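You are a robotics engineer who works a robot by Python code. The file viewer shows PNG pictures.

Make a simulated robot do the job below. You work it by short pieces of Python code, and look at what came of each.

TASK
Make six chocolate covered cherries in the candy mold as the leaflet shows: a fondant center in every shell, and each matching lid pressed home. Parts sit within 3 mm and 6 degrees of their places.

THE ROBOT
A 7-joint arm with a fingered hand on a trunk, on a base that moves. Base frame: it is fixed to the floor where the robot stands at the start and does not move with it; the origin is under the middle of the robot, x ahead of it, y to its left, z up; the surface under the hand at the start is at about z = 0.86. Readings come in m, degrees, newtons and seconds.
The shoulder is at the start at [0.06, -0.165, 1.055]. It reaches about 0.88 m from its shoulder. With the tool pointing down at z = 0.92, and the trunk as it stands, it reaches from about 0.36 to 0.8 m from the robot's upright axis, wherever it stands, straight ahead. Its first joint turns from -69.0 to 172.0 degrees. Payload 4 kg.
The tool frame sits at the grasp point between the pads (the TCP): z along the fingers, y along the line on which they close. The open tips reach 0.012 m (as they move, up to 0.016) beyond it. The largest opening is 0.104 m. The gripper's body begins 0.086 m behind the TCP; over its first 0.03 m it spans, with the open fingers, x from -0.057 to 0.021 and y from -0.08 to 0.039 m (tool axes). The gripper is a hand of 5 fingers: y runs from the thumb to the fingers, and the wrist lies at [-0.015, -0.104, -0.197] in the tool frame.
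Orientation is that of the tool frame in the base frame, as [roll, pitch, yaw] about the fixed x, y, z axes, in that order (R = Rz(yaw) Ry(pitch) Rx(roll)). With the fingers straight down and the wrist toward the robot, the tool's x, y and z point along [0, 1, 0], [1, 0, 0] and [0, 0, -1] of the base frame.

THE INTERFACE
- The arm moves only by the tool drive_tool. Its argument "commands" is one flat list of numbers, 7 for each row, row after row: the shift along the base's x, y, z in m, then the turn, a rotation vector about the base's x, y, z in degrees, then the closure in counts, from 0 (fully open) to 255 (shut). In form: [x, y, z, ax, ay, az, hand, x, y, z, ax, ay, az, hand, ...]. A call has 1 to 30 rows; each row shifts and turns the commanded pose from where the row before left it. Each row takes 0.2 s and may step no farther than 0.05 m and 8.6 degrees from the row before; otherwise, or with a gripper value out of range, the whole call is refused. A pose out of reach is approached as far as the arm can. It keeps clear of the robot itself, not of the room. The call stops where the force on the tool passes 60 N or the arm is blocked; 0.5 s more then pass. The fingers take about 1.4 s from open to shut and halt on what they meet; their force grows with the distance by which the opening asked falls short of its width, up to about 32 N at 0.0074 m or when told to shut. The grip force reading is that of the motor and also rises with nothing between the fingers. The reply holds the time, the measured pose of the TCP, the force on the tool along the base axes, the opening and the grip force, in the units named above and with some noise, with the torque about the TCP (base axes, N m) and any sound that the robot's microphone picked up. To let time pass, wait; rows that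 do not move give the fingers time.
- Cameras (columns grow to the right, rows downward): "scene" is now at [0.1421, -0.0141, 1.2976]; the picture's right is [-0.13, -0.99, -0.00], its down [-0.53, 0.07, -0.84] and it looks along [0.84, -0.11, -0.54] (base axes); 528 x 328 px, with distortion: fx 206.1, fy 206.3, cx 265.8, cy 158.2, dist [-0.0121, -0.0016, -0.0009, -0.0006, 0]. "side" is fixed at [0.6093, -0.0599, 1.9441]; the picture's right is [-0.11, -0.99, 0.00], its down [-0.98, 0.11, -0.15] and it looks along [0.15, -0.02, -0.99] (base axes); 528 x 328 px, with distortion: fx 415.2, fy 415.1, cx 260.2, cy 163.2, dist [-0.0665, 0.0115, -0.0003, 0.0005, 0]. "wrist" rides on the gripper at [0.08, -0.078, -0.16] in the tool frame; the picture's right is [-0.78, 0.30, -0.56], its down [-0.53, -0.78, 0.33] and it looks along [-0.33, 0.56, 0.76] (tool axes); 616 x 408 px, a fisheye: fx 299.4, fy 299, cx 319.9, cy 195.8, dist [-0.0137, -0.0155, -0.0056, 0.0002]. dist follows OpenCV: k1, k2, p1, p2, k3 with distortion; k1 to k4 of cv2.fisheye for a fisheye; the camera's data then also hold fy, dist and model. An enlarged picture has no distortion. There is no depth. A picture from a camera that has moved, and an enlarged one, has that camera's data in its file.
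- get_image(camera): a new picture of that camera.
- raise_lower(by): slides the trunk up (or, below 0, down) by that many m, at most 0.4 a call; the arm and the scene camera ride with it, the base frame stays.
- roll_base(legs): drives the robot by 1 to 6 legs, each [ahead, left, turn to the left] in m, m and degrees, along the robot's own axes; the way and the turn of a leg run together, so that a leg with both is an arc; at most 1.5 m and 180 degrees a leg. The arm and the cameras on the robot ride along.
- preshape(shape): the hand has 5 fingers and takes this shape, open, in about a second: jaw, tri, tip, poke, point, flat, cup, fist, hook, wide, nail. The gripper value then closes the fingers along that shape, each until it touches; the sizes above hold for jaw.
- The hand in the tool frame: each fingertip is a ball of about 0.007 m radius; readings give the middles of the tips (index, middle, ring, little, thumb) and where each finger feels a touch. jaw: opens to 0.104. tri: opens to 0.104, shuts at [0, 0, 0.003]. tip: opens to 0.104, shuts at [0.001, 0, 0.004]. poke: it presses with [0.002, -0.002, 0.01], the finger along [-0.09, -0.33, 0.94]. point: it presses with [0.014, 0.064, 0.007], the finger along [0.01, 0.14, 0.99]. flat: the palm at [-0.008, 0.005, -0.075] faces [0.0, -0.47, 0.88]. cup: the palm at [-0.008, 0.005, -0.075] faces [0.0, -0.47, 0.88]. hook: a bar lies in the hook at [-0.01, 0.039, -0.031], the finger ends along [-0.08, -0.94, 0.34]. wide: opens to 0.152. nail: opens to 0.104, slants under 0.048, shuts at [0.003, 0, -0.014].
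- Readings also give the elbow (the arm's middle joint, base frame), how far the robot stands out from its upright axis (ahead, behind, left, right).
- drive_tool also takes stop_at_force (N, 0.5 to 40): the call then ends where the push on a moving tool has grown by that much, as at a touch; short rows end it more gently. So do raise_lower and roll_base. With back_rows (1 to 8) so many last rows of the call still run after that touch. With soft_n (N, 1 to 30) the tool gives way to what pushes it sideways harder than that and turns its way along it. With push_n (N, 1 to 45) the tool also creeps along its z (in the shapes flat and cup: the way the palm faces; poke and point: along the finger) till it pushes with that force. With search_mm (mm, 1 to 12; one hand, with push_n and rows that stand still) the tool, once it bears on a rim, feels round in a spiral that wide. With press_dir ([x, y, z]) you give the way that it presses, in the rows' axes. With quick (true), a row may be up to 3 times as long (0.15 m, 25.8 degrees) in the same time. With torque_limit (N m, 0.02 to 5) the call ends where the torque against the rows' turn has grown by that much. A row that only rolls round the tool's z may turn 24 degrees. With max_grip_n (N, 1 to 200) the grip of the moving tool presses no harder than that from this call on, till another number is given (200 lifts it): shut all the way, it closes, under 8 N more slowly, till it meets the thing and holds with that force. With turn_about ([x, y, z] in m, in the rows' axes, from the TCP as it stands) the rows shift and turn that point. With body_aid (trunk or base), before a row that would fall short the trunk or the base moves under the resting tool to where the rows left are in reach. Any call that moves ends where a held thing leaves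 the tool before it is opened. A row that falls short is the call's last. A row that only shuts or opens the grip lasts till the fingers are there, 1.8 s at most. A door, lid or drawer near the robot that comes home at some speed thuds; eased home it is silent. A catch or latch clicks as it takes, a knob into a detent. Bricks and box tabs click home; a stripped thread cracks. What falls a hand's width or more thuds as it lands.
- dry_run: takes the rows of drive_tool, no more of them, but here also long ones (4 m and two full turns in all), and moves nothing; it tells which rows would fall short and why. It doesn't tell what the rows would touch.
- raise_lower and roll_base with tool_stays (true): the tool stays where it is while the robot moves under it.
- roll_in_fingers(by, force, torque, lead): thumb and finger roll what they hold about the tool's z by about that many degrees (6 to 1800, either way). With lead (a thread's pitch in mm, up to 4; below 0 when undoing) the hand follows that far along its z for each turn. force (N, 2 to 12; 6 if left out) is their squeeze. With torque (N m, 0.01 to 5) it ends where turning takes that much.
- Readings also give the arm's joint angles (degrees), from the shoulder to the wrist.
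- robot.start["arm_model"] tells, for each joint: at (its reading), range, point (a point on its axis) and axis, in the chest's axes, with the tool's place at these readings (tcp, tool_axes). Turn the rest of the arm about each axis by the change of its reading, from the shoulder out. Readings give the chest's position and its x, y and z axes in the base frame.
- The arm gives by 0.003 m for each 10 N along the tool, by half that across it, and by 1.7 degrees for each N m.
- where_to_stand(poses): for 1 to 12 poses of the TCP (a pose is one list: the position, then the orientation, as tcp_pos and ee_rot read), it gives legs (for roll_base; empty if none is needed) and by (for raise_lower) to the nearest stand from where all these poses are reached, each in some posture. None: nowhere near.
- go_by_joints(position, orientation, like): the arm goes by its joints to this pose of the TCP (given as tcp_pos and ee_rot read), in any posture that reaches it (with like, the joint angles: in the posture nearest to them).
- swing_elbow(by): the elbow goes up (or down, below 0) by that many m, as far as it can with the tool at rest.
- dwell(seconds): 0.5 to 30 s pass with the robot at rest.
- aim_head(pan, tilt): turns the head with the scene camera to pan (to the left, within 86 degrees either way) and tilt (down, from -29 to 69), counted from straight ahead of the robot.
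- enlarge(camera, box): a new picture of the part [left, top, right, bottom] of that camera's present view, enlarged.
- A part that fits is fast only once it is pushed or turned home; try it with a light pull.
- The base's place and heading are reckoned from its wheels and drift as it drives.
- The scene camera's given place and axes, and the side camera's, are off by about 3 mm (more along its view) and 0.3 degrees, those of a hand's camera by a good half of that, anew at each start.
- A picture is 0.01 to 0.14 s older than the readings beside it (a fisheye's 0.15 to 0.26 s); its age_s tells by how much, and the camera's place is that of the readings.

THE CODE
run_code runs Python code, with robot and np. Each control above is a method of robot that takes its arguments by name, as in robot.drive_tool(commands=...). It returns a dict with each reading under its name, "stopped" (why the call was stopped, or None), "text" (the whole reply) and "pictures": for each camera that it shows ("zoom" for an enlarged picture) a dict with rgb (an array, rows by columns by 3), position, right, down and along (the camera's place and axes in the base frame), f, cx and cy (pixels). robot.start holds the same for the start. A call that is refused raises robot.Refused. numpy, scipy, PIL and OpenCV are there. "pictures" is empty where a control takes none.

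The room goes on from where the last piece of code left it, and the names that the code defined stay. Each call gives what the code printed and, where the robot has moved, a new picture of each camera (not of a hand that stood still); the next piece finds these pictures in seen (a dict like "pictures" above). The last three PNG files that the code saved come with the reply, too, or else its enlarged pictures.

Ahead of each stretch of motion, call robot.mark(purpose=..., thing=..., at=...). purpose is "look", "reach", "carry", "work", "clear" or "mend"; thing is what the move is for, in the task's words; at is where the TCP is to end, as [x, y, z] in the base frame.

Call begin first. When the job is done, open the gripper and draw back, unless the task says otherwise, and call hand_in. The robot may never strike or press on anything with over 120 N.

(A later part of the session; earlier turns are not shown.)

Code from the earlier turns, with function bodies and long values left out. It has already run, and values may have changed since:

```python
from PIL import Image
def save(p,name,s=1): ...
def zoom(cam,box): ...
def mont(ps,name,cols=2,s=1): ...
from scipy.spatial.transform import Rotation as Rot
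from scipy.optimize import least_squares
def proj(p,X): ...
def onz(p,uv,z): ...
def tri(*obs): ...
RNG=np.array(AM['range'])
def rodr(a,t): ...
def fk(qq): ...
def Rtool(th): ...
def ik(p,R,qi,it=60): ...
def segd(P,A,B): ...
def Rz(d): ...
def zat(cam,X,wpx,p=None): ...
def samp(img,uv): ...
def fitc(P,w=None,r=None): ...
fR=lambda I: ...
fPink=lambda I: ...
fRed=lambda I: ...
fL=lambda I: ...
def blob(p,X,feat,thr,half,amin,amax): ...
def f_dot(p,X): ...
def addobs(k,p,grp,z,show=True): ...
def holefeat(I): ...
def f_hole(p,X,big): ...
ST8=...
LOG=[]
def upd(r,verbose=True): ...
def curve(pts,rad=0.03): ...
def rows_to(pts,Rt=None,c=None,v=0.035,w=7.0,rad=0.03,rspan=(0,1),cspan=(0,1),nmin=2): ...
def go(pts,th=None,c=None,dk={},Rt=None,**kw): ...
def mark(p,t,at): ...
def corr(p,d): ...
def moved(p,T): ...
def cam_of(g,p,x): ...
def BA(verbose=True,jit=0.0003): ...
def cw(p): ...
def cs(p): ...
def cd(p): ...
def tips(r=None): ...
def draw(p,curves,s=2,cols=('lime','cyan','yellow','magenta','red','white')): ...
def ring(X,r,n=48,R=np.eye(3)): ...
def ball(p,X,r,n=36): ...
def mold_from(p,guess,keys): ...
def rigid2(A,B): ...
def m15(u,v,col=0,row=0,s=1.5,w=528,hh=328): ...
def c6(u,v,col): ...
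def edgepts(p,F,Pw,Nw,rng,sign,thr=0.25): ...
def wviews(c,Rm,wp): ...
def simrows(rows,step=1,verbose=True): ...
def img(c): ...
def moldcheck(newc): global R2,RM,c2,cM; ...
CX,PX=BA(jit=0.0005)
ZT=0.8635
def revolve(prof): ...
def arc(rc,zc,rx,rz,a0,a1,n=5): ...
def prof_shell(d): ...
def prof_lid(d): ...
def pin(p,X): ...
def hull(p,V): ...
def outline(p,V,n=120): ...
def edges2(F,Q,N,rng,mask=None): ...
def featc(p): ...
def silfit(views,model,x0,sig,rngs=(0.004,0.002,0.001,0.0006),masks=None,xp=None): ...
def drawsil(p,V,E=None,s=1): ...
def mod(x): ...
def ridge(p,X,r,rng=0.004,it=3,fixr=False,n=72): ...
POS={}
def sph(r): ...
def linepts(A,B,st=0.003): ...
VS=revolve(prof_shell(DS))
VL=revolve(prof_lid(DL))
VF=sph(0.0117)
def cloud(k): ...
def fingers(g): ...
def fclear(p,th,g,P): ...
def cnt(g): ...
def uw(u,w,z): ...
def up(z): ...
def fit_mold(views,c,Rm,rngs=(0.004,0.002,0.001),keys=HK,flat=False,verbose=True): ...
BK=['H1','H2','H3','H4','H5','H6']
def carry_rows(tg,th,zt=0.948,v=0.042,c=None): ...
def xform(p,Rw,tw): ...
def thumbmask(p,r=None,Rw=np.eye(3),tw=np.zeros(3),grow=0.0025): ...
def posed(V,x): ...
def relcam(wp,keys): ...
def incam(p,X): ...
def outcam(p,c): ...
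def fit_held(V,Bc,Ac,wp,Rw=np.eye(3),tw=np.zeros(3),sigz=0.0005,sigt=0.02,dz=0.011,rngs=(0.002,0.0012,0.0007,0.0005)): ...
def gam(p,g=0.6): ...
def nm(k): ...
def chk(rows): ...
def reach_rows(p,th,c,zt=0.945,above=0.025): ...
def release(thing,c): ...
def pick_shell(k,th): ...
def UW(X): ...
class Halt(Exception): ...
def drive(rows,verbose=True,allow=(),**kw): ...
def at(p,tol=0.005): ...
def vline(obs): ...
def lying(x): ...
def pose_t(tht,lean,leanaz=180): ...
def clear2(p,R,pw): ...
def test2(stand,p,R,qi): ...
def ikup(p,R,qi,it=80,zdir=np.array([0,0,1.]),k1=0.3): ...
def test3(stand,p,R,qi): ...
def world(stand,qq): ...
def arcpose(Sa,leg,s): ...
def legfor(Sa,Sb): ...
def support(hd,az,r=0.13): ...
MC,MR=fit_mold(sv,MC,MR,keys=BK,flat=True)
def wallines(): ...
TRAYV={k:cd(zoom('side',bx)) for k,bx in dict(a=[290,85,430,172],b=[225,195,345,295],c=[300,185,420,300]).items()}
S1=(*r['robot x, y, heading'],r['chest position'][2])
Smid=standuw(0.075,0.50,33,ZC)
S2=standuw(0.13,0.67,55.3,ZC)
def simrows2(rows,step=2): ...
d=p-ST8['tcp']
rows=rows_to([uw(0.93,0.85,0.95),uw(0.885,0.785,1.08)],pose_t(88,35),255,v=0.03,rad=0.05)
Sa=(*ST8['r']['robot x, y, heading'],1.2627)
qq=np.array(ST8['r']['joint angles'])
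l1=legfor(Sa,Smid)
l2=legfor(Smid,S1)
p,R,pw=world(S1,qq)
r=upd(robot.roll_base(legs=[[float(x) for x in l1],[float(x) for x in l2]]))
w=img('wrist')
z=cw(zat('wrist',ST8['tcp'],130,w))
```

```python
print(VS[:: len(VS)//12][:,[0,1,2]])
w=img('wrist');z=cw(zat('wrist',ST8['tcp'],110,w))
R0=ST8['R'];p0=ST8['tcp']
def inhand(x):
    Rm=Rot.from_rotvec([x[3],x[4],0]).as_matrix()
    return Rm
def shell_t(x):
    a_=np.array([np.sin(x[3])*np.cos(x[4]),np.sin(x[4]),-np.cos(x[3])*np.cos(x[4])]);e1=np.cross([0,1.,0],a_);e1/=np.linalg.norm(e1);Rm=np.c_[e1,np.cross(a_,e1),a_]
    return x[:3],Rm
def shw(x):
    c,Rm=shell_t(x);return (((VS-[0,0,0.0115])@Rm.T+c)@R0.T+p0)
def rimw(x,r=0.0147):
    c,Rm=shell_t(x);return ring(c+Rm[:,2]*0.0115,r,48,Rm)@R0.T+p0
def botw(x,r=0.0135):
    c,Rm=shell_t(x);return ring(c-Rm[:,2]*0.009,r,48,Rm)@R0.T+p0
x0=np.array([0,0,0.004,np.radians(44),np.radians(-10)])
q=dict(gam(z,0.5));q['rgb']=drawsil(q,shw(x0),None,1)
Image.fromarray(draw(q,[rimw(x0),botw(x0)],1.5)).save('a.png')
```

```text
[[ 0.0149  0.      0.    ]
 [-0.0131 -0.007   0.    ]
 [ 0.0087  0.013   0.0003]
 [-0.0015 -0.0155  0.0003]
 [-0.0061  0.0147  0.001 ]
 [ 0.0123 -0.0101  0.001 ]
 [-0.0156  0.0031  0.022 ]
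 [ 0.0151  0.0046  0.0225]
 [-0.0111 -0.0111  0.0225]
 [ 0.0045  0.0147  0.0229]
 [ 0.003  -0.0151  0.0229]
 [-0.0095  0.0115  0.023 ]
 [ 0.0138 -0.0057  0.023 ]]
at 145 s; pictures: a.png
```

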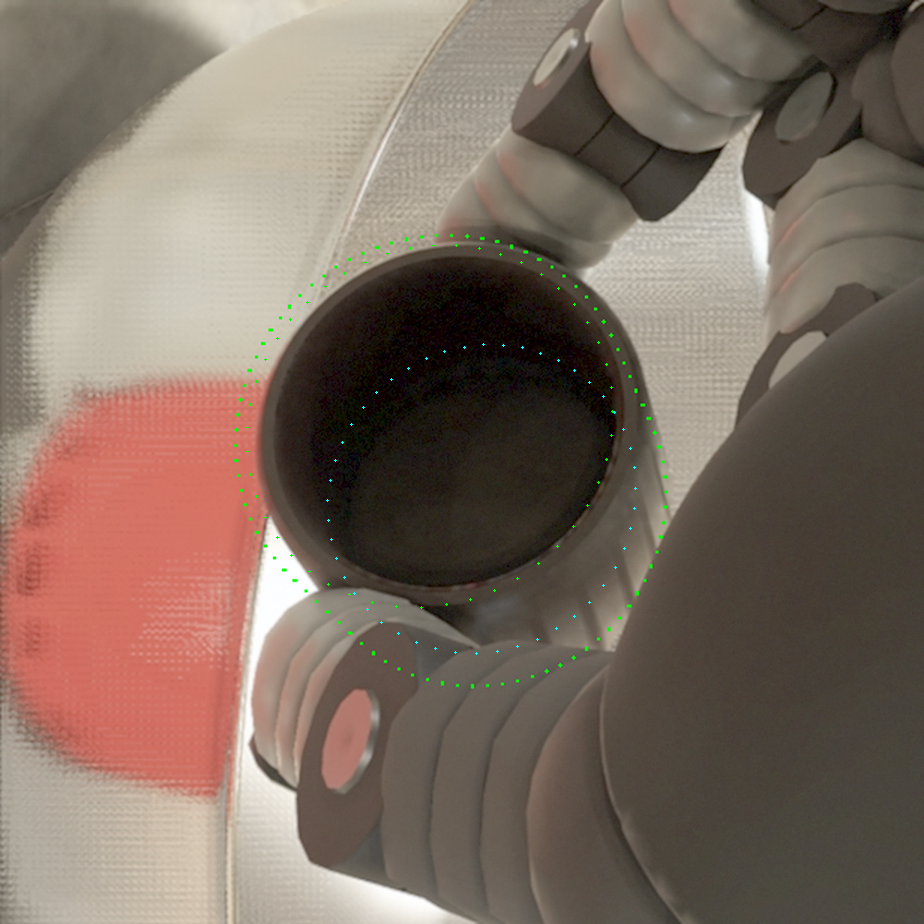

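```python
RH_=R0.copy();PH_=p0.copy()
am=robot.start['arm_model'];print(am.keys() if isinstance(am,dict) else am)
R0=np.array(am['tool_axes']).T
r=ST8['r'];C=np.array(r['chest position']);Rc=np.array(r['chest axes']).T;t_,R_,_,_=fk(np.array(r['joint angles']));print(Rc@t_+C-ST8['tcp'],Rot.from_matrix(Rc@R_@ST8['R'].T).as_rotvec(degrees=True))
def shw(x):
    c,Rm=shell_t(x);return (((VS-[0,0,0.0115])@Rm.T+c)@RH_.T+PH_)
def rimw(x,r=0.0147,zz=0.0115,n=48):
    c,Rm=shell_t(x);return ring(c+Rm[:,2]*zz,r,n,Rm)@RH_.T+PH_
outp=(np.array([(258,440),(275,355),(330,290),(400,252),(470,241),(545,255),(600,295),(632,350),(650,420),(668,505),(280,530),(315,585)])+.5)/1.5-.5
inp=(np.array([(275,440),(300,350),(380,277),(470,256),(560,280),(615,360),(620,430),(580,515),(500,575),(420,587),(330,555),(285,490)])+.5)/1.5-.5
def f(x):
    eq=hull(z,shw(x))[1];a_=(outp@eq[:,:2].T+eq[:,2]).max(1)
    eq=hull(z,rimw(x,0.0137,0.011,96))[1];b_=(inp@eq[:,:2].T+eq[:,2]).max(1)
    return np.r_[a_,b_,x[1]/0.0005]
s=least_squares(f,x0,x_scale=[1e-3]*3+[.05]*2);XH=s.x;print(XH[:3]*1e3,np.degrees(XH[3:]),np.round(s.fun,1))
q=dict(gam(z,0.5));q['rgb']=drawsil(q,shw(XH),None,1)
Image.fromarray(draw(q,[rimw(XH,0.0137,0.011),rimw(XH,0.0135,-0.009)],1.5)).save('a.png')
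```

```text
dict_keys(['at', 'range', 'point', 'axis', 'slides', 'tcp', 'tool_axes'])
[-0.0015  0.002   0.003 ] [-0.2176  0.0131  0.0542]
[-1.3464  0.4672  4.5712] [42.1462 -5.6928] [-3.3 -1.2 -2.8 -2.9 -2.2  0.3 -0.2 -2.3 -2.8 -1.6 -1.5 -1.1  2.3  1.3  1.3  3.   6.7  2.8  0.9 -1.7 -0.2  0.9  3.6  2.4  0.9]
at 145 s; pictures: a.png
```

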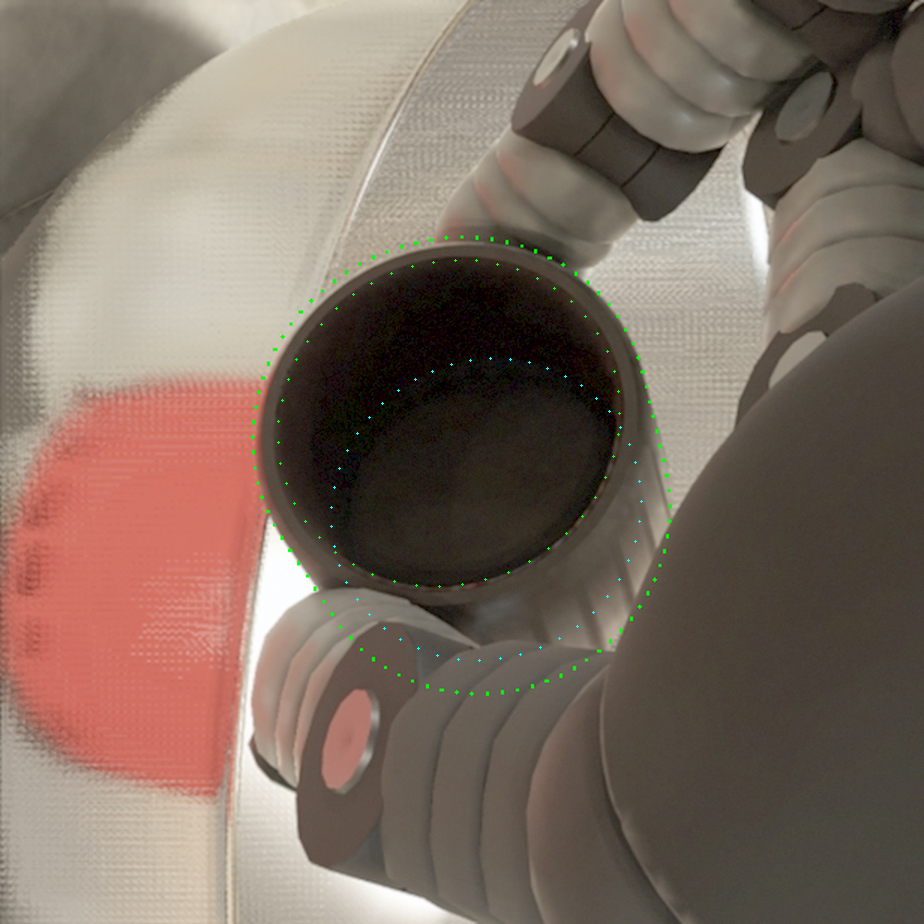

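```python
def leanpose(th,lean): return Rtool(th)@rodr(np.array([0,1.,0]),np.radians(-lean))
qn=np.array([65,120.5,-58,104,125,-65,-35.])
Sn=(0.2357,0.227,5.6,1.2633)
for th in (0,15,30):
  for lean in (36,):
    Rs=leanpose(th,lean);print('axis',(Rs@shell_t(XH)[1][:,2]).round(2))
    for P,zc in (([0.73,-0.16,1.15],1.2633),([0.73,-0.16,0.88],1.053)):
        C=np.array([0.2346,0.2208,zc]);Rc=Rz(5.6)
        qq,e,pts=ik(Rc.T@(np.array(P)-C),Rc.T@Rs,qn);pw=pts@Rc.T+C
        c=clear2(np.array(P),Rs,pw);print(th,lean,qq.round(0),round(e,4),pw[3].round(2),UW(pw[5]).round(2),{k:round(float(v),3) for k,v in c.items() if v<0.15})
print(RNG.T)
```

```text
axis [-0.1   0.97  0.2 ]
0 36 [ 51.  82. -38. 124.  44. -94.  25.] 0.0 [ 0.39 -0.26  1.24] [0.55 0.31 1.32] {'hand': 0.147, 'cam': 0.125}
0 36 [ 39.  84. -38. 125.  38. -87.  32.] 0.0 [ 0.38 -0.27  1.03] [0.55 0.31 1.05] {'fore': 0.096, 'wr': 0.086, 'hand': 0.096, 'cam': 0.057, 'table': 0.028}
axis [-0.35  0.91  0.2 ]
15 36 [ 27.  97. -20. 126.  54. -70.  19.] 0.0 [ 0.34 -0.27  1.3 ] [0.54 0.27 1.32] {'hand': 0.149}
15 36 [ 34.  95. -38. 127.  43. -66.  25.] 0.0 [ 0.34 -0.27  1.08] [0.54 0.27 1.05] {'fore': 0.135, 'wr': 0.125, 'hand': 0.132, 'cam': 0.1, 'table': 0.028}
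axis [-0.57  0.79  0.2 ]
30 36 [ 43. 104. -39. 125.  64. -52.   3.] 0.0 [ 0.3  -0.27  1.33] [0.55 0.23 1.32] {}
30 36 [ 41. 103. -49. 126.  51. -46.  11.] 0.0 [ 0.31 -0.27  1.11] [0.55 0.23 1.05] {'cam': 0.15, 'table': 0.028}
[[ -66.  -23. -147.    2. -164. -115. -172.]
 [ 170.  147.  147.  144.  164.  115.  172.]]
at 145 s; pictures: none, as the robot has not moved
```

```python
def leanpose(th,lean): return Rtool(th)@rodr(np.array([0,1.,0]),np.radians(lean))
for th in (-15,0,15,30):
  for lean in (36,):
    Rs=leanpose(th,lean);print('axis',(Rs@shell_t(XH)[1][:,2]).round(2))
    for P,zc in (([0.73,-0.16,1.15],1.2633),([0.73,-0.16,0.88],1.053)):
        C=np.array([0.2346,0.2208,zc]);Rc=Rz(5.6)
        qq,e,pts=ik(Rc.T@(np.array(P)-C),Rc.T@Rs,qn);pw=pts@Rc.T+C
        c=clear2(np.array(P),Rs,pw);print(th,lean,qq.round(0),round(e,4),pw[3].round(2),UW(pw[5]).round(2),{k:round(float(v),3) for k,v in c.items() if v<0.15})
```

```text
axis [-0.07  0.13  0.99]
-15 36 [ 71. 105. -69. 105. 114. -44.  26.] 0.0 [ 0.28 -0.27  1.29] [0.64 0.13 1.3 ] {'shelf': 0.111}
-15 36 [ 68. 105. -77. 105. 116. -34.  21.] 0.0 [ 0.28 -0.27  1.08] [0.64 0.13 1.03] {'table': 0.021}
axis [-0.1   0.11  0.99]
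0 36 [ 71. 100. -68.  95. 128. -54.   3.] 0.0 [ 0.31 -0.28  1.28] [0.68 0.12 1.3 ] {'shelf': 0.075}
0 36 [ 69. 100. -77.  95. 132. -46.  -5.] 0.0 [ 0.31 -0.28  1.07] [0.68 0.12 1.03] {'table': 0.021}
axis [-0.12  0.08  0.99]
15 36 [ 58.  93. -54.  84. 134. -68. -13.] 0.0 [ 0.34 -0.27  1.28] [0.72 0.12 1.3 ] {'shelf': 0.044}
15 36 [ 55.  93. -61.  84. 139. -61. -21.] 0.0 [ 0.35 -0.27  1.06] [0.72 0.12 1.03] {'table': 0.021}
axis [-0.14  0.04  0.99]
30 36 [ 44.  81. -29.  73. 127. -88. -20.] 0.0 [ 0.4  -0.26  1.23] [0.76 0.13 1.3 ] {'shelf': 0.023}
30 36 [ 37.  82. -33.  73. 131. -80. -28.] 0.0 [ 0.39 -0.26  1.02] [0.76 0.13 1.03] {'table': 0.021}
at 145 s; pictures: none, as the robot has not moved
```

```python
qa=np.array(ST8['r']['joint angles']);C=np.array([0.2346,0.2208,1.2633]);Rc=Rz(5.6)
Pset=np.array([0.70,-0.15,1.15]);Rs=leanpose(0,36)
qb,e,pts=ik(Rc.T@(Pset-C),Rc.T@Rs,qn);print(qb.round(0))
for qa_,qb_ in ((qa,qb),(np.array([9.0,134.0,-98.7,93.0,79.3,39.3,8.1]),qn)):
  for s in np.linspace(0,1,9):
    p_,R_,pw=world(Sn,qa_+(qb_-qa_)*s);c=clear2(p_,R_,pw);print(UW(p_).round(2),UW(pw[5]).round(2),UW(pw[3]).round(2),{k:round(float(v),3) for k,v in c.items() if v<0.15})
  print()
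rows=rows_to([Pset],Rs,255,v=0.04,w=7.5)
print(len(rows),{k:round(float(v),3) for k,v in simrows2(rows,2).items()})
print(robot.dry_run(commands=[float(x) for x in rows.ravel()])['text'])
```

```text
[ 79. 105. -76. 101. 126. -54.   5.]
[ 0.63 -0.17  1.09] [ 0.48 -0.16  1.25] [0.37 0.03 1.49] {}
[ 0.65 -0.16  1.05] [ 0.5  -0.14  1.21] [0.36 0.   1.47] {}
[ 0.67 -0.12  1.01] [ 0.52 -0.11  1.19] [ 0.35 -0.03  1.44] {}
[ 0.68 -0.07  0.99] [ 0.55 -0.08  1.17] [ 0.34 -0.05  1.41] {'table': 0.139}
[ 0.7  -0.    0.98] [ 0.58 -0.04  1.17] [ 0.34 -0.06  1.38] {'table': 0.132}
[0.71 0.08 0.99] [0.61 0.01 1.18] [ 0.34 -0.07  1.35] {'table': 0.145}
[0.7  0.16 1.03] [0.63 0.05 1.21] [ 0.35 -0.07  1.32] {}
[0.69 0.23 1.08] [0.64 0.09 1.25] [ 0.36 -0.07  1.3 ] {'shelf': 0.136}
[0.66 0.28 1.15] [0.65 0.12 1.3 ] [ 0.38 -0.06  1.28] {'shelf': 0.103}

[ 0.64 -0.18  1.09] [ 0.49 -0.17  1.25] [0.35 0.01 1.48] {}
[ 0.66 -0.16  1.07] [ 0.51 -0.14  1.23] [ 0.34 -0.01  1.47] {}
[ 0.68 -0.14  1.06] [ 0.54 -0.11  1.23] [ 0.33 -0.03  1.45] {}
[ 0.7  -0.1   1.06] [ 0.56 -0.08  1.23] [ 0.32 -0.04  1.44] {}
[ 0.71 -0.05  1.06] [ 0.58 -0.04  1.25] [ 0.31 -0.05  1.42] {}
[0.7  0.   1.08] [ 0.6  -0.02  1.27] [ 0.31 -0.07  1.4 ] {}
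[0.69 0.06 1.1 ] [0.6  0.01 1.3 ] [ 0.3  -0.07  1.38] {'shelf': 0.141}
[0.67 0.11 1.14] [0.6  0.03 1.34] [ 0.3  -0.08  1.36] {'shelf': 0.131}
[0.63 0.15 1.19] [0.59 0.05 1.38] [ 0.3  -0.09  1.34] {'shelf': 0.137}

0 [ 0.636 -0.168  1.083] [ -0. 135. -97.  95.  85.  45.   8.] [0.38 0.03 1.49] {'-err': -0.0}
2 [ 0.64  -0.102  1.093] [ -8. 140. -90. 100.  78.  46.  25.] [0.39 0.07 1.51] {'-err': -0.0}
4 [ 0.644 -0.027  1.104] [-15. 146. -83. 103.  72.  50.  43.] [0.41 0.11 1.52] {'-err': -0.0}
6 [0.648 0.049 1.116] [-18. 147. -76. 104.  65.  53.  60.] [0.42 0.13 1.52] {'-err': -0.025}
8 [0.653 0.124 1.127] [-15. 147. -66. 104.  57.  52.  79.] [0.41 0.12 1.52] {'-err': -0.027}
10 [0.657 0.2   1.139] [-13. 147. -56. 103.  51.  52.  95.] [0.4  0.12 1.53] {'-err': -0.009}
12 [0.66  0.266 1.149] [-16. 147. -48. 102.  53.  54. 105.] [0.41 0.13 1.52] {'-err': -0.0}
13 [0.661 0.275 1.15 ] [-16. 147. -47. 102.  54.  54. 106.] [0.42 0.13 1.52] {'-err': -0.0}
14 {'up': 0.385, 'fore': 0.344, 'wr': 0.334, 'hand': 0.211, 'cam': 0.309, 'wallL': 0.696, 'wallB': 0.281, 'table': 0.231, 'shelf': 0.101, 'tips': 0.183, '-err': -0.031}
every row is in reach
fingertips at the last pose, as now bent (base frame): [[0.72, -0.148, 1.146], [0.698, -0.191, 1.192], [0.696, -0.209, 1.187], [0.696, -0.222, 1.185], [0.679, -0.148, 1.147]]
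at 145 s; pictures: scene, wrist, side
```

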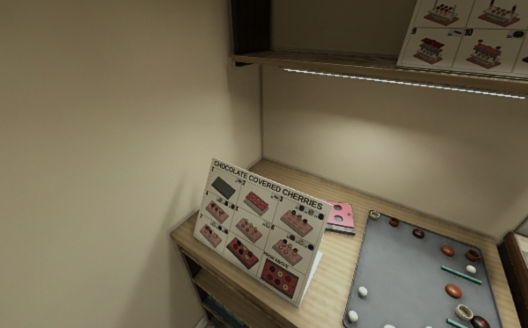

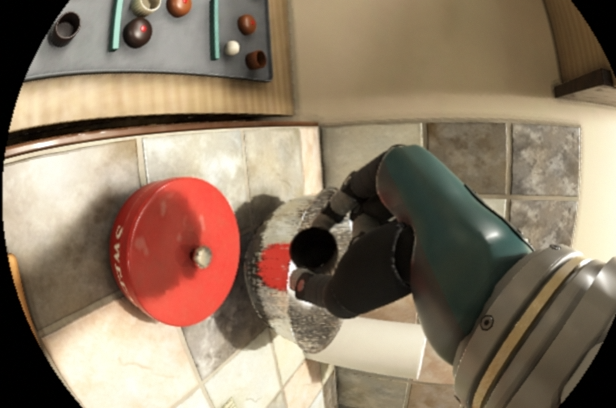

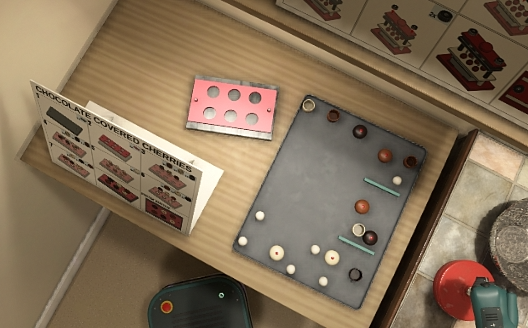

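```python
w=img('wrist')
X,e=tri((cw(w),(202,257)),(cd(d if isinstance(d,dict) else img('side')),(470.3,290.8)));print(UW(X),e)
dd=cd(img('side'))
for zz in (0.9,0.95,1.0,1.05): print(zz,UW(onz(dd,(483,245),zz)),UW(onz(dd,(433,290),zz)))
robot.aim_head if False else None
save(zoom('side',[380,170,528,328]),'a.png',1.5)
```

```text
[ 0.6377 -0.1984  0.9635] [0.4, 0.4]
0.9 [ 0.7617 -0.213   0.9   ] [ 0.6029 -0.1455  0.9   ]
0.95 [ 0.7508 -0.1883  0.95  ] [ 0.5996 -0.124   0.95  ]
1.0 [ 0.74   -0.1635  1.    ] [ 0.5964 -0.1025  1.    ]
1.05 [ 0.7291 -0.1388  1.05  ] [ 0.5931 -0.0809  1.05  ]
at 145 s; pictures: a.png
```

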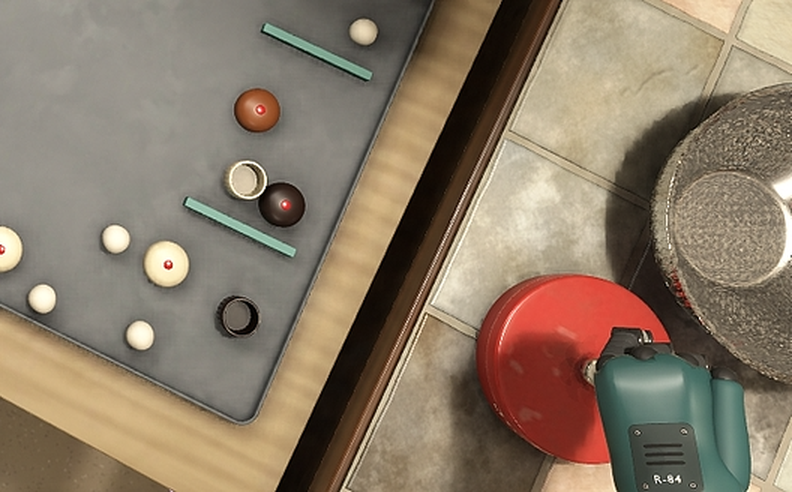

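```python
mark('mend','dark shell',[0.612,-0.242,0.97])
r=upd(robot.go_by_joints(position=[0.612,-0.242,1.18],orientation=[180,0,115],like=[float(v) for v in qn]))
if r['stopped']: raise Halt(r['stopped'])
at([0.612,-0.242,1.18],0.006)
assert r['finger_gap']>0.02
r=upd(robot.raise_lower(by=-0.21))
print(r['chest position'],r['robot x, y, heading'])
w=img('wrist');z=cw(zat('wrist',ST8['tcp'],130,w));save(gam(z),'a.png',1)
```

```text
Traceback (most recent call last):
  File "code100", line 2, in <module>
    r=upd(robot.go_by_joints(position=[0.612,-0.242,1.18],orientation=[180,0,115],like=[float(v) for v in qn]))
          ~~~~~~~~~~~~~~~~~~^^^^^^^^^^^^^^^^^^^^^^^^^^^^^^^^^^^^^^^^^^^^^^^^^^^^^^^^^^^^^^^^^^^^^^^^^^^^^^^^^^
Refused: it found no way there; nothing moved
at 145 s; pictures: scene, wrist, side
```

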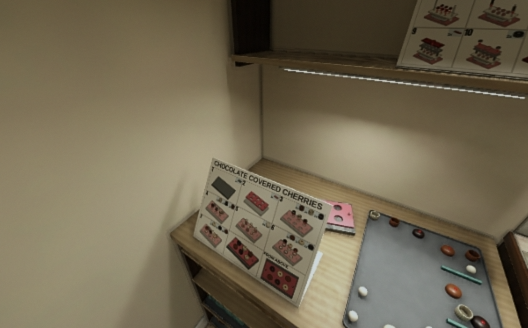

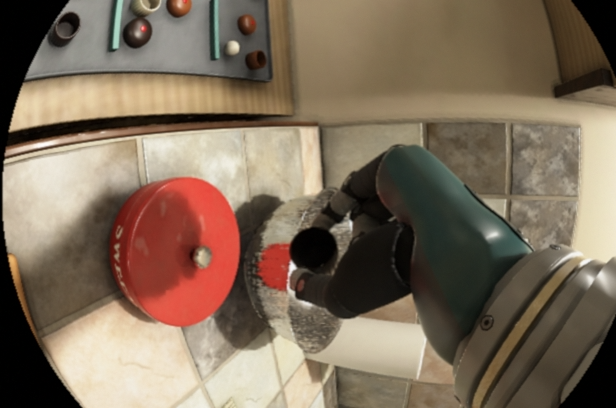

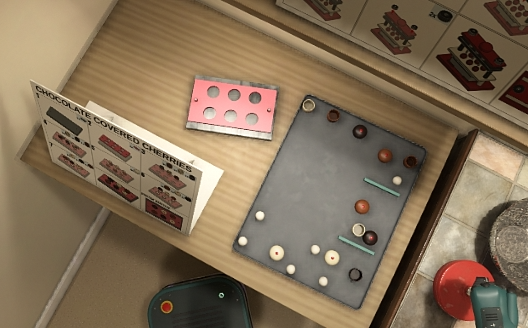

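```python
def jpath(qa,qb,S=Sn,n=13):
    P=[];wc={}
    for s in np.linspace(0,1,n):
        p_,R_,pw=world(S,qa+(qb-qa)*s);P.append(p_)
        for k,v in clear2(p_,R_,pw).items(): wc[k]=min(wc.get(k,1),v)
    P=np.array(P);return min(P[0,2],P[-1,2])-P[:,2].min(),segd(P[:1],P[0],P[-1]),max(segd(P[i:i+1],P[0],P[-1]) for i in range(n)),wc
print(jpath(qa,qn)[0],jpath(np.array([9.0,134.0,-98.7,93.0,79.3,39.3,8.1]),qn)[0])
res=[]
for th in (0,15,30,45):
  for lean in (0,18,36):
    for P in ([0.612,-0.242,1.18],[0.62,-0.24,1.24],[0.68,-0.17,1.2],[0.56,-0.32,1.2]):
      for qi in (qn,np.array([45,125,-45,104,110,-55,-20.])):
        Rs=leanpose(th,lean);qb,e,pts=ik(Rc.T@(np.array(P)-C),Rc.T@Rs,qi,it=10)
        if e>1e-3: continue
        dip,_,off,wc=jpath(qa,qb)
        if dip<0.035 and wc['shelf']>0.06: print(th,lean,P,qb.round(0),round(dip,3),round(off,3),round(wc['shelf'],3))
```

```text
0.041505811546466154 0.030038197043430692
0 0 [0.612, -0.242, 1.18] [ 54. 127. -54. 114. 112. -50.  -2.] 0.033 0.091 0.156
0 0 [0.612, -0.242, 1.18] [ 50. 128. -53. 114. 115. -47.  -3.] 0.028 0.088 0.156
0 0 [0.62, -0.24, 1.24] [ 53. 125. -42. 108. 115. -61.  -0.] 0.024 0.111 0.112
0 0 [0.62, -0.24, 1.24] [ 48. 128. -42. 108. 119. -56.  -3.] 0.016 0.105 0.112
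0 0 [0.56, -0.32, 1.2] [ 62. 130. -60. 102. 121. -59. -20.] 0.009 0.074 0.14
0 0 [0.56, -0.32, 1.2] [ 58. 132. -60. 102. 124. -56. -22.] 0.006 0.071 0.14
0 18 [0.612, -0.242, 1.18] [ 57. 124. -59. 103. 133. -55. -13.] 0.034 0.093 0.133
0 18 [0.62, -0.24, 1.24] [ 58. 120. -49.  99. 129. -66.  -6.] 0.026 0.114 0.112
0 18 [0.62, -0.24, 1.24] [ 52. 123. -48.  99. 134. -63.  -9.] 0.018 0.108 0.113
0 18 [0.56, -0.32, 1.2] [ 64. 125. -64.  89. 136. -69. -24.] 0.013 0.074 0.128
0 18 [0.56, -0.32, 1.2] [ 61. 126. -63.  89. 139. -67. -26.] 0.01 0.071 0.128
0 36 [0.62, -0.24, 1.24] [ 62. 117. -56.  90. 144. -70.  -9.] 0.034 0.115 0.094
0 36 [0.62, -0.24, 1.24] [ 57. 119. -55.  90. 148. -69. -12.] 0.028 0.11 0.095
0 36 [0.56, -0.32, 1.2] [ 67. 119. -69.  77. 149. -78. -26.] 0.03 0.076 0.104
0 36 [0.56, -0.32, 1.2] [ 63. 120. -68.  77. 152. -77. -27.] 0.028 0.073 0.104
15 0 [0.612, -0.242, 1.18] [ 55. 124. -55. 108. 124. -55. -24.] 0.034 0.095 0.14
15 0 [0.62, -0.24, 1.24] [ 58. 119. -44. 103. 120. -68. -18.] 0.031 0.119 0.106
15 0 [0.62, -0.24, 1.24] [ 51. 123. -43. 103. 126. -63. -22.] 0.02 0.111 0.106
15 0 [0.56, -0.32, 1.2] [ 66. 126. -61.  96. 127. -68. -38.] 0.015 0.078 0.135
15 0 [0.56, -0.32, 1.2] [ 61. 127. -60.  96. 130. -65. -40.] 0.01 0.075 0.135
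15 18 [0.62, -0.24, 1.24] [ 51. 117. -45.  91. 138. -73. -23.] 0.027 0.119 0.086
15 18 [0.56, -0.32, 1.2] [ 64. 119. -61.  81. 138. -80. -38.] 0.024 0.081 0.098
15 18 [0.56, -0.32, 1.2] [ 59. 120. -60.  81. 142. -78. -40.] 0.02 0.077 0.098
30 0 [0.62, -0.24, 1.24] [ 53. 118. -42.  97. 131. -72. -38.] 0.028 0.12 0.097
30 0 [0.56, -0.32, 1.2] [ 68. 121. -60.  89. 130. -78. -52.] 0.023 0.083 0.113
30 0 [0.56, -0.32, 1.2] [ 62. 122. -59.  89. 134. -75. -55.] 0.017 0.079 0.114
30 18 [0.56, -0.32, 1.2] [ 56. 114. -56.  74. 142. -90. -52.] 0.031 0.085 0.065
45 0 [0.56, -0.32, 1.2] [ 69. 115. -58.  83. 132. -88. -65.] 0.033 0.089 0.088
45 0 [0.56, -0.32, 1.2] [ 62. 117. -57.  83. 136. -86. -68.] 0.026 0.084 0.089
at 145 s; pictures: none, as the robot has not moved
```

```python
done=False
for P,th,lean,qi in (([0.612,-0.242,1.19],0,18,[60,124,-60,101,130,-56,-12]),([0.58,-0.29,1.19],0,18,[64,125,-64,92,135,-64,-20]),([0.56,-0.32,1.2],0,0,[62,130,-60,102,121,-59,-20])):
    Rs=leanpose(th,lean);qb,e,pts=ik(Rc.T@(np.array(P)-C),Rc.T@Rs,qi,it=10);print(qb.round(0),jpath(qa,qb)[0])
    mark('mend','dark shell',[P[0],P[1],P[2]-0.21])
    try:
        r=upd(robot.go_by_joints(position=P,orientation=[float(v) for v in Rot.from_matrix(Rs).as_euler('xyz',degrees=True)],like=[float(v) for v in qb]));done=True;break
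    except robot.Refused as e: print('refused',e)
if done:
    if r['stopped']: raise Halt(r['stopped'])
    at(P,0.006)
    assert r['finger_gap']>0.02
    r=upd(robot.raise_lower(by=-0.21))
    print(r['chest position'],r['robot x, y, heading'])
    w=img('wrist');z=cw(zat('wrist',ST8['tcp'],130,w));save(gam(z),'a.png',1)
```

```text
[ 59. 123. -59. 103. 131. -58. -11.] 0.03339863391216502
refused it found no way there; nothing moved
[ 63. 125. -63.  95. 134. -64. -20.] 0.023005259655586974
refused it found no way there; nothing moved
[ 62. 130. -60. 102. 121. -59. -20.] 0.009564206429599542
refused it found no way there; nothing moved
at 145 s; pictures: scene, wrist, side
```

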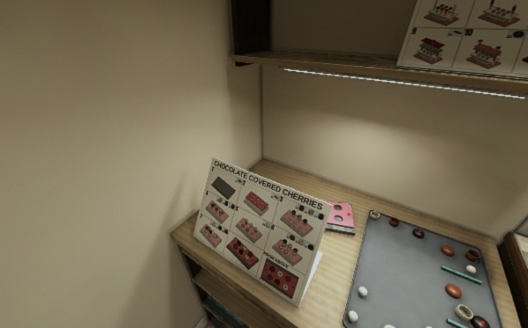

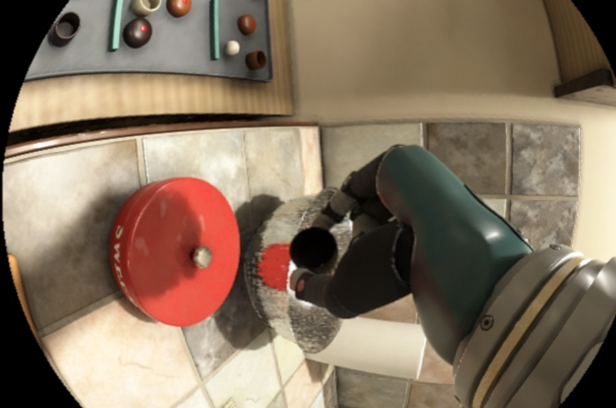

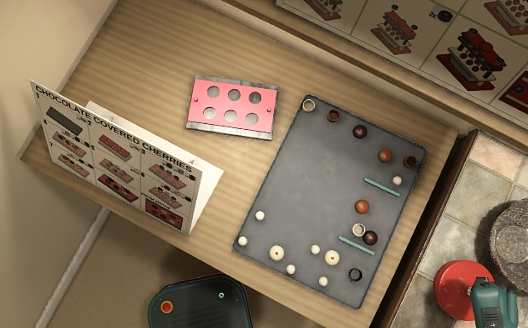

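```python
qb=np.array([59,123,-59,103,131,-58,-11.])
for s_ in (0.75,0.6,0.3):
    qm=qa+(qb-qa)*s_;p_,R_,pw=world(Sn,qm);print(s_,qm.round(0),UW(p_))
    mark('mend','dark shell',p_)
    try:
        r=upd(robot.go_by_joints(position=[float(v) for v in p_],orientation=[float(v) for v in Rot.from_matrix(R_).as_euler('xyz',degrees=True)],like=[float(v) for v in qm]));break
    except robot.Refused as e: print('refused',e)
```

```text
0.75 [ 44. 126. -69. 101. 120. -32.  -7.] [0.6906 0.0579 1.0966]
refused it found no way there; nothing moved
0.6 [ 36. 127. -75. 100. 113. -17.  -4.] [ 0.7009 -0.0107  1.0655]
refused it found no way there; nothing moved
0.3 [ 18. 131. -87.  97.  99.  14.   1.] [ 0.6842 -0.1233  1.0562]
t 146.8 tcp [0.4921, -0.4919, 1.0565] rot [172.6, 27.3, 74.2] F [0.9, 0.1, 0.6] gap 0.0279 gf 6.0 q [17.9, 132.3, -86.2, 99.2, 102.7, 14.7, -2.6] el [0.2701, -0.1983, 1.466] STOP: None
   > touch: [[-0.0002, 0.0158, 0.0044], -, -, -, [0.0003, -0.0148, 0.0029]]
at 147 s; pictures: scene, wrist, side
```

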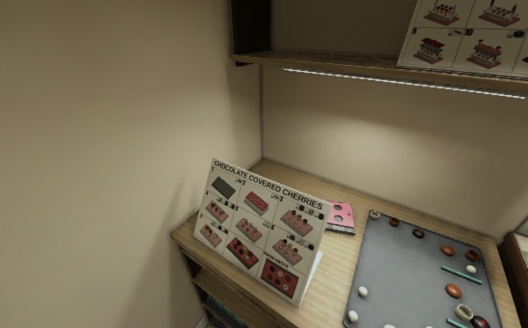

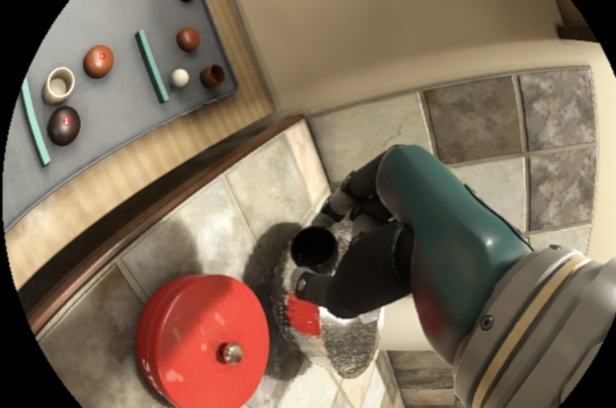

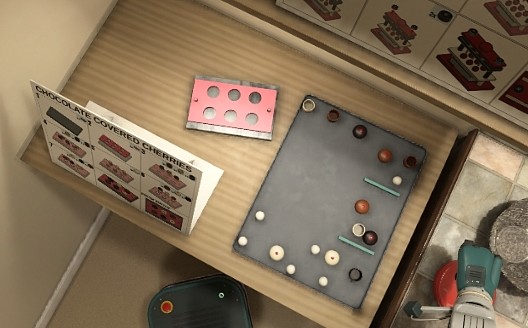

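```python
qa=np.array(ST8['r']['joint angles'])
for s_ in (1.0,0.75,0.55,0.4):
    qm=qa+(qb-qa)*s_;p_,R_,pw=world(Sn,qm);print(s_,qm.round(0),UW(p_),'tilt change',np.degrees(np.arccos(R_[2]@ST8['R'][2])))
    mark('mend','dark shell',p_)
    try:
        r=upd(robot.go_by_joints(position=[float(v) for v in p_],orientation=[float(v) for v in Rot.from_matrix(R_).as_euler('xyz',degrees=True)],like=[float(v) for v in qm]));break
    except robot.Refused as e: print('refused',e)
```

```text
1.0 [ 59. 123. -59. 103. 131. -58. -11.] [0.6347 0.1546 1.185 ] tilt change 45.898226624792485
t 149.7 tcp [0.6095, -0.2346, 1.1848] rot [-179.4, -18.0, 90.3] F [-0.2, 0.5, -0.5] gap 0.0279 gf 6.0 q [58.8, 123.7, -58.1, 104.4, 130.9, -57.5, -10.1] el [0.195, -0.2364, 1.361] STOP: None
   > touch: [[-0.0002, 0.0168, 0.0033], -, -, -, [0.0013, -0.0154, 0.0041]]
at 150 s; pictures: scene, wrist, side
```

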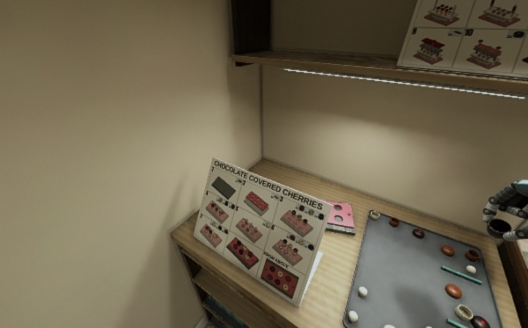

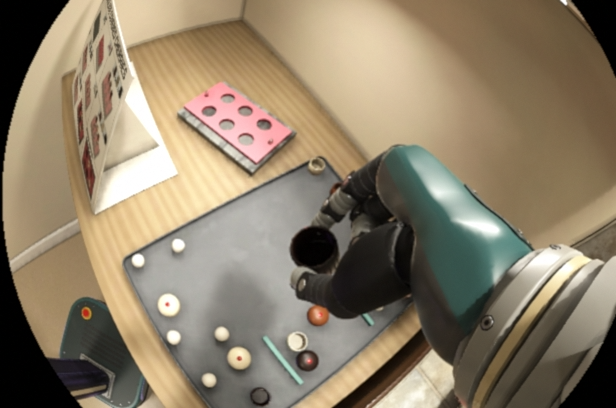

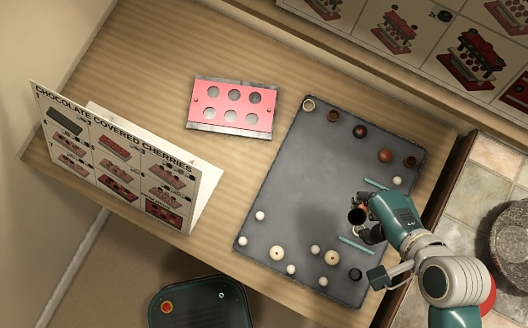

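```python
w=img('wrist');s=img('scene')
VHI={'wm':cw(zat('wrist',MC,150,w)),'w':cw(w),'s':cs(s)}
VHI['w1']=cw(zoom('wrist',[110,225,270,385]));VHI['w2']=cw(zoom('wrist',[210,290,350,407]));VHI['w3']=cw(zoom('wrist',[270,130,370,230]))
VHI['s1']=cs(zoom('scene',[355,195,500,290]));VHI['s2']=cs(zoom('scene',[400,250,528,328]))
mark('mend','dark shell',[0.61,-0.235,0.975])
r=upd(robot.raise_lower(by=-0.21))
print(r['chest position'],r['robot x, y, heading'])
print(POS,CX)
```

```text
t 152.9 tcp [0.6101, -0.2336, 0.9752] rot [-179.4, -18.0, 90.4] F [-0.1, -0.3, -0.1] gap 0.0289 gf 6.1 q [58.8, 123.6, -58.1, 104.5, 130.8, -57.5, -10.1] el [0.1935, -0.2383, 1.1538] STOP: None
   > touch: [[-0.0004, 0.0154, 0.0039], -, -, -, [0.0013, -0.0156, 0.0021]]
[0.2347, 0.222, 1.0526] [0.2356, 0.2269, 5.6]
{'Sd1': array([ 0.6105, -0.1324,  0.887 ]), 'Sd2': array([ 0.4862, -0.2648,  0.887 ]), 'Sw1': array([ 0.9333, -0.2054,  0.887 ]), 'Sw2': array([ 0.6157, -0.2632,  0.887 ]), 'Sm1': array([ 0.8994, -0.2671,  0.887 ]), 'Sm2': array([ 0.7531, -0.4513,  0.887 ]), 'Ld1': array([ 0.8514, -0.3333,  0.8806]), 'Lm1': array([ 0.7796, -0.3894,  0.8803]), 'Lm2': array([ 0.6532, -0.3085,  0.8806]), 'Ld2': array([ 0.5723, -0.3167,  0.881 ]), 'Lw1': array([ 0.5358, -0.2112,  0.8808]), 'Lw2': array([ 0.5637, -0.0745,  0.8808]), 'F1': array([ 0.7107, -0.4073,  0.8739]), 'F2': array([ 0.6629, -0.0419,  0.8744]), 'F3': array([0.603 , 0.0077, 0.8745]), 'F4': array([ 0.5194, -0.1045,  0.8744]), 'F5': array([ 0.5608, -0.1719,  0.8743]), 'F6': array([ 0.48  , -0.1814,  0.8744])} [ 0.0001 -0.0006  0.0025  0.001   0.0018  0.0038 -0.0028  0.0016 -0.0045 -0.0049 -0.001  -0.0057 -0.0008 -0.001  -0.0025 -0.0005 -0.0042 -0.0001
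  0.0023  0.0043  0.0008]
at 153 s; pictures: scene, wrist, side, 462_zoom.png, 463_zoom.png, 464_zoom.png
```

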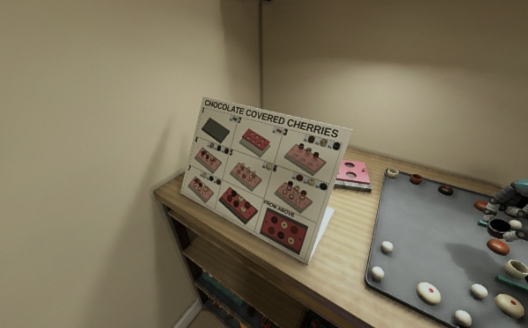

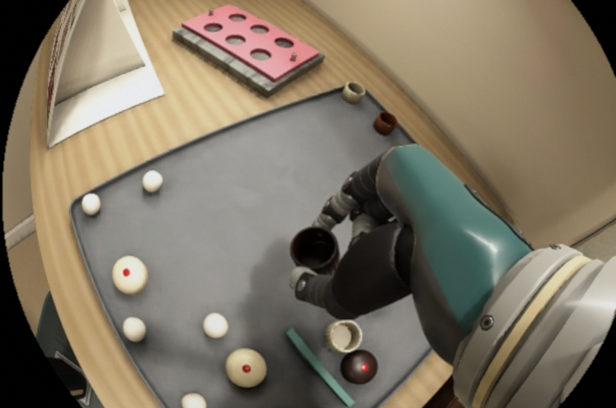

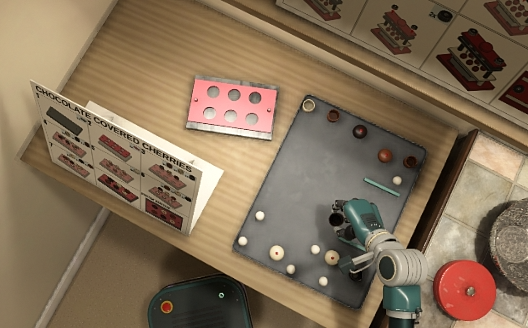

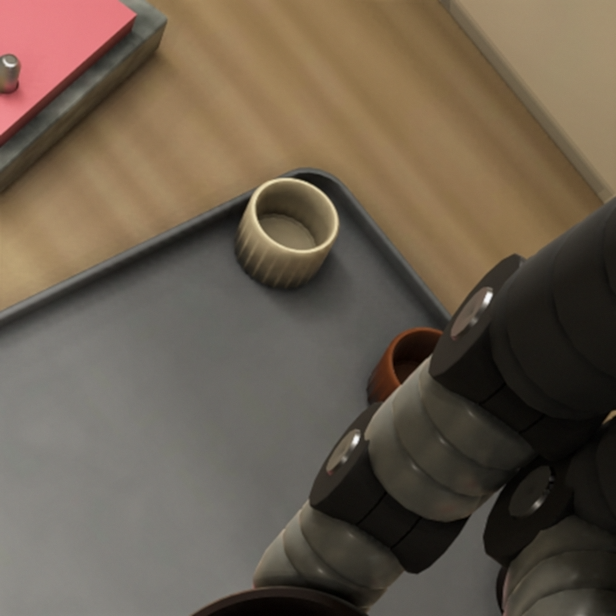

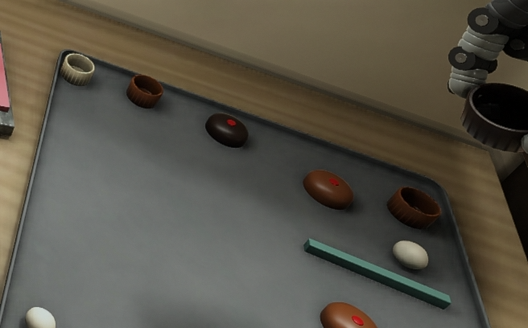

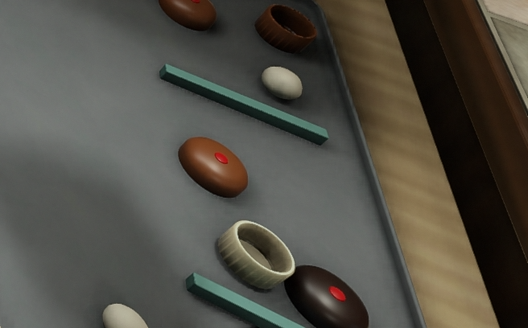

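```python
print({k:(type(v),v['position'] if isinstance(v,dict) else None) for k,v in TRAYV.items()})
dside=img('side');print(dside['position'],cd(dside)['position'])
PX={'Sw1':(617,210),'Sm1':(666,231),'Ld1':(720,263),'Lm1':(770,311),'Sm2':(821,324),'F1':(794,361),'Lm2':(724,413),'Sw2':(717,460),'Ld2':(740,476),'Sd2':(711,549),'Lw1':(664,515),'F5':(630,499),'F6':(646,563),'F4':(582,539),'Lw2':(553,506),'F2':(519,431),'F3':(485,482)}
P0={k:onz(cd(dside),(np.array(v)+.5)/2-.5,0.875 if k[0]!='S' else 0.88) for k,v in PX.items()}
def model(k): return (lambda x:VF+[x[0],x[1],ZT+0.0113]) if k[0]=='F' else (lambda x:(VS if k[0]=='S' else VL)+[x[0],x[1],ZT])
def inview(p,X,m=25):
    u,v=proj(p,X);H_,Wd=p['rgb'].shape[:2];return m<u<Wd-m and m<v<H_-m
def fitpart(k,views,x0,rngs=(0.005,0.003,0.0015,0.001),masks=None):
    m=model(k);x,inf=silfit(views,lambda x:[m(x)]*len(views),x0[:2],[.01,.01],rngs=rngs,masks=masks);return x,inf
PS={}
for k in PX:
    vs=[v for v in TRAYV.values() if inview(v,P0[k])]
    if not vs: print(k,'none');continue
    x,inf=fitpart(k,vs,P0[k]);PS[k]=x;print(k,x,(x-P0[k][:2]).round(4),len(vs),inf['n'],inf['inl'])
mont([drawsil(v,[model(k)(PS[k]) for k in PS if inview(v,P0[k],5)],None,1.3) for v in TRAYV.values()],'a.png',2)
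```

```text
{'a': (<class 'dict'>, array([ 0.6125, -0.0559,  1.9417])), 'b': (<class 'dict'>, array([ 0.6125, -0.0559,  1.9417])), 'c': (<class 'dict'>, array([ 0.6125, -0.0559,  1.9417]))}
[ 0.6093 -0.0599  1.9441] [ 0.6125 -0.0559  1.9417]
Sw1 [ 0.918  -0.2204] [-0.0022  0.    ] 1 120 77
Sm1 [ 0.8828 -0.2814] [-0.0017 -0.0003] 1 120 25
Ld1 [ 0.835  -0.3497] [ 0.0004 -0.0024] 1 120 34
Lm1 [ 0.7634 -0.4059] [ 0.     -0.0027] 1 120 44
Sm2 [ 0.7382 -0.4678] [ 0.0001 -0.0019] 1 120 44
F1 none
Lm2 [ 0.6377 -0.3251] [-0.0008 -0.0023] 1 66 15
Sw2 [ 0.5803 -0.3084] [-0.0002 -0.0045] 2 205 80
Ld2 [ 0.557  -0.3345] [ 0.0001 -0.0031] 1 120 34
Sd2 [ 0.4717 -0.2795] [-0.0002  0.001 ] 2 240 44
Lw1 [ 0.5192 -0.2289] [-0.0009 -0.0006] 2 240 151
F5 [ 0.5446 -0.1889] [-0.0002 -0.0008] 2 240 144
F6 [ 0.4644 -0.1986] [ 0.0004 -0.0007] 2 240 171
F4 [ 0.5031 -0.1216] [0.0004 0.0002] 2 240 170
Lw2 [ 0.547  -0.0914] [-0.0005 -0.001 ] 2 240 129
F2 [ 0.645  -0.0597] [-0.001  -0.0012] 1 120 68
F3 [ 0.5864 -0.0088] [-0.0006 -0.0005] 1 120 85
at 153 s; pictures: a.png
```

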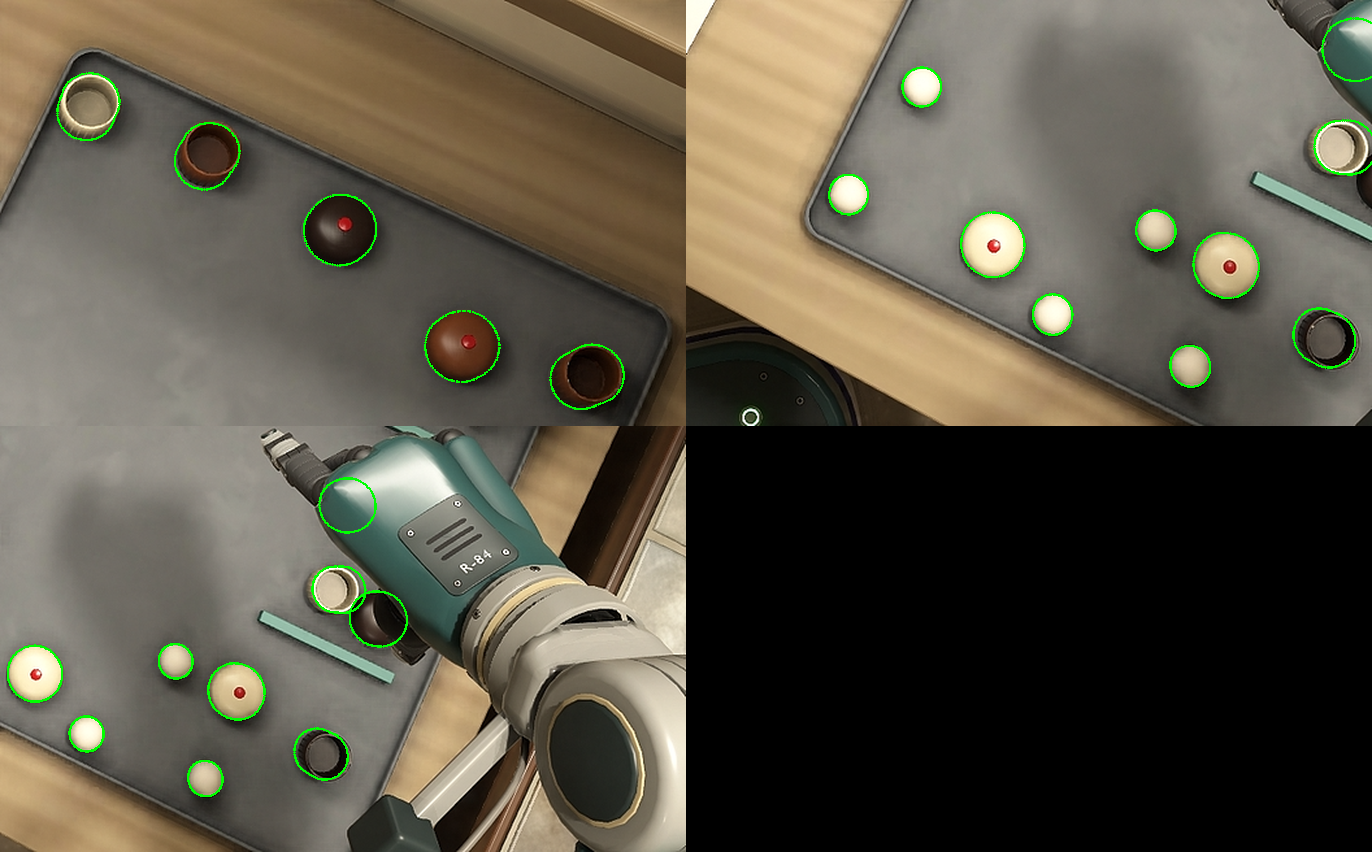

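```python
w=img('wrist');PW={};ims=[];V1={}
PS['F1']=P0['F1'][:2]+[0,-0.001]
def feat_meas(k,z,x):
    if k[0]=='S':
        o=ridge(z,np.r_[x[:2],0.8865],0.0147,0.003,fixr=True);return o['X'][:2],o['inl']
    if k[0]=='L':
        o=f_dot(z,np.r_[x[:2],ZT+0.0173]);return (o['X'][:2],o['inl']) if o else (x,0)
    x_,inf=fitpart(k,[z],x,(0.003,0.0015,0.0008));return x_,inf['inl']/max(inf['n'],1)
for k in ['Sw1','Sm1','F2','F3','Lw2','F4','F5','Lw1','Sw2','Ld2']:
    X=np.r_[PS[k],0.875];z=cw(zat('wrist',X,80,w));V1[k]=z
    x,inf=fitpart(k,[z],PS[k],(0.006,0.004,0.002,0.001));x2,il=feat_meas(k,z,x);PW[k]=x2
    print(k,((x-PS[k])*1e3).round(1),inf['inl'],((x2-PS[k])*1e3).round(1),round(il,2))
    ims.append(drawsil(z,model(k)(x2),None,0.55))
zm=cw(zat('wrist',MC,170,w));V1['m']=zm
c1,R1=fit_mold([zm],MC,MR,rngs=(0.006,0.004,0.002,0.001),keys=BK,flat=True)
c2,R2=fit_mold([VHI['wm']],MC,MR,rngs=(0.006,0.004,0.002,0.001),keys=BK,flat=True)
zd=cd(zat('side',MC,110));c3,R3=fit_mold([zd],MC,MR,keys=BK,flat=True)
print(MC)
mont(ims,'a.png',5)
```

```text
Sw1 [-2.4  1.2] 81 [-2.6  1.1] 1.0
Sm1 [-0.4  0.3] 62 [-1.2  0.4] 0.75
F2 [-1.2  2.4] 93 [-1.2  2.4] 0.77
F3 [-0.9  2.9] 88 [-0.9  2.9] 0.75
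Lw2 [-1.2  3.1] 120 [-1.2  3.2] 1.0
F4 [-1.5  3.2] 92 [-1.5  3.2] 0.76
F5 [-1.7  3. ] 83 [-1.7  3. ] 0.7
Lw1 [-2.   3.1] 120 [-1.9  3.1] 1.0
Sw2 [ 1.4 -0.8] 35 [-0.   2.5] 0.11
Ld2 [-3.   4.5] 70 [-2.7  3.6] 1.0
mold [ 0.9379 -0.0191  0.8893] [   0.        0.     -105.2944] inl 193 240
mold [ 0.9364 -0.0226  0.8893] [   0.        0.     -105.3467] inl 189 240
mold [ 0.9389 -0.0204  0.8893] [   0.        0.     -104.9904] inl 177 218
[ 0.9387 -0.0206  0.8893]
at 153 s; pictures: a.png
```

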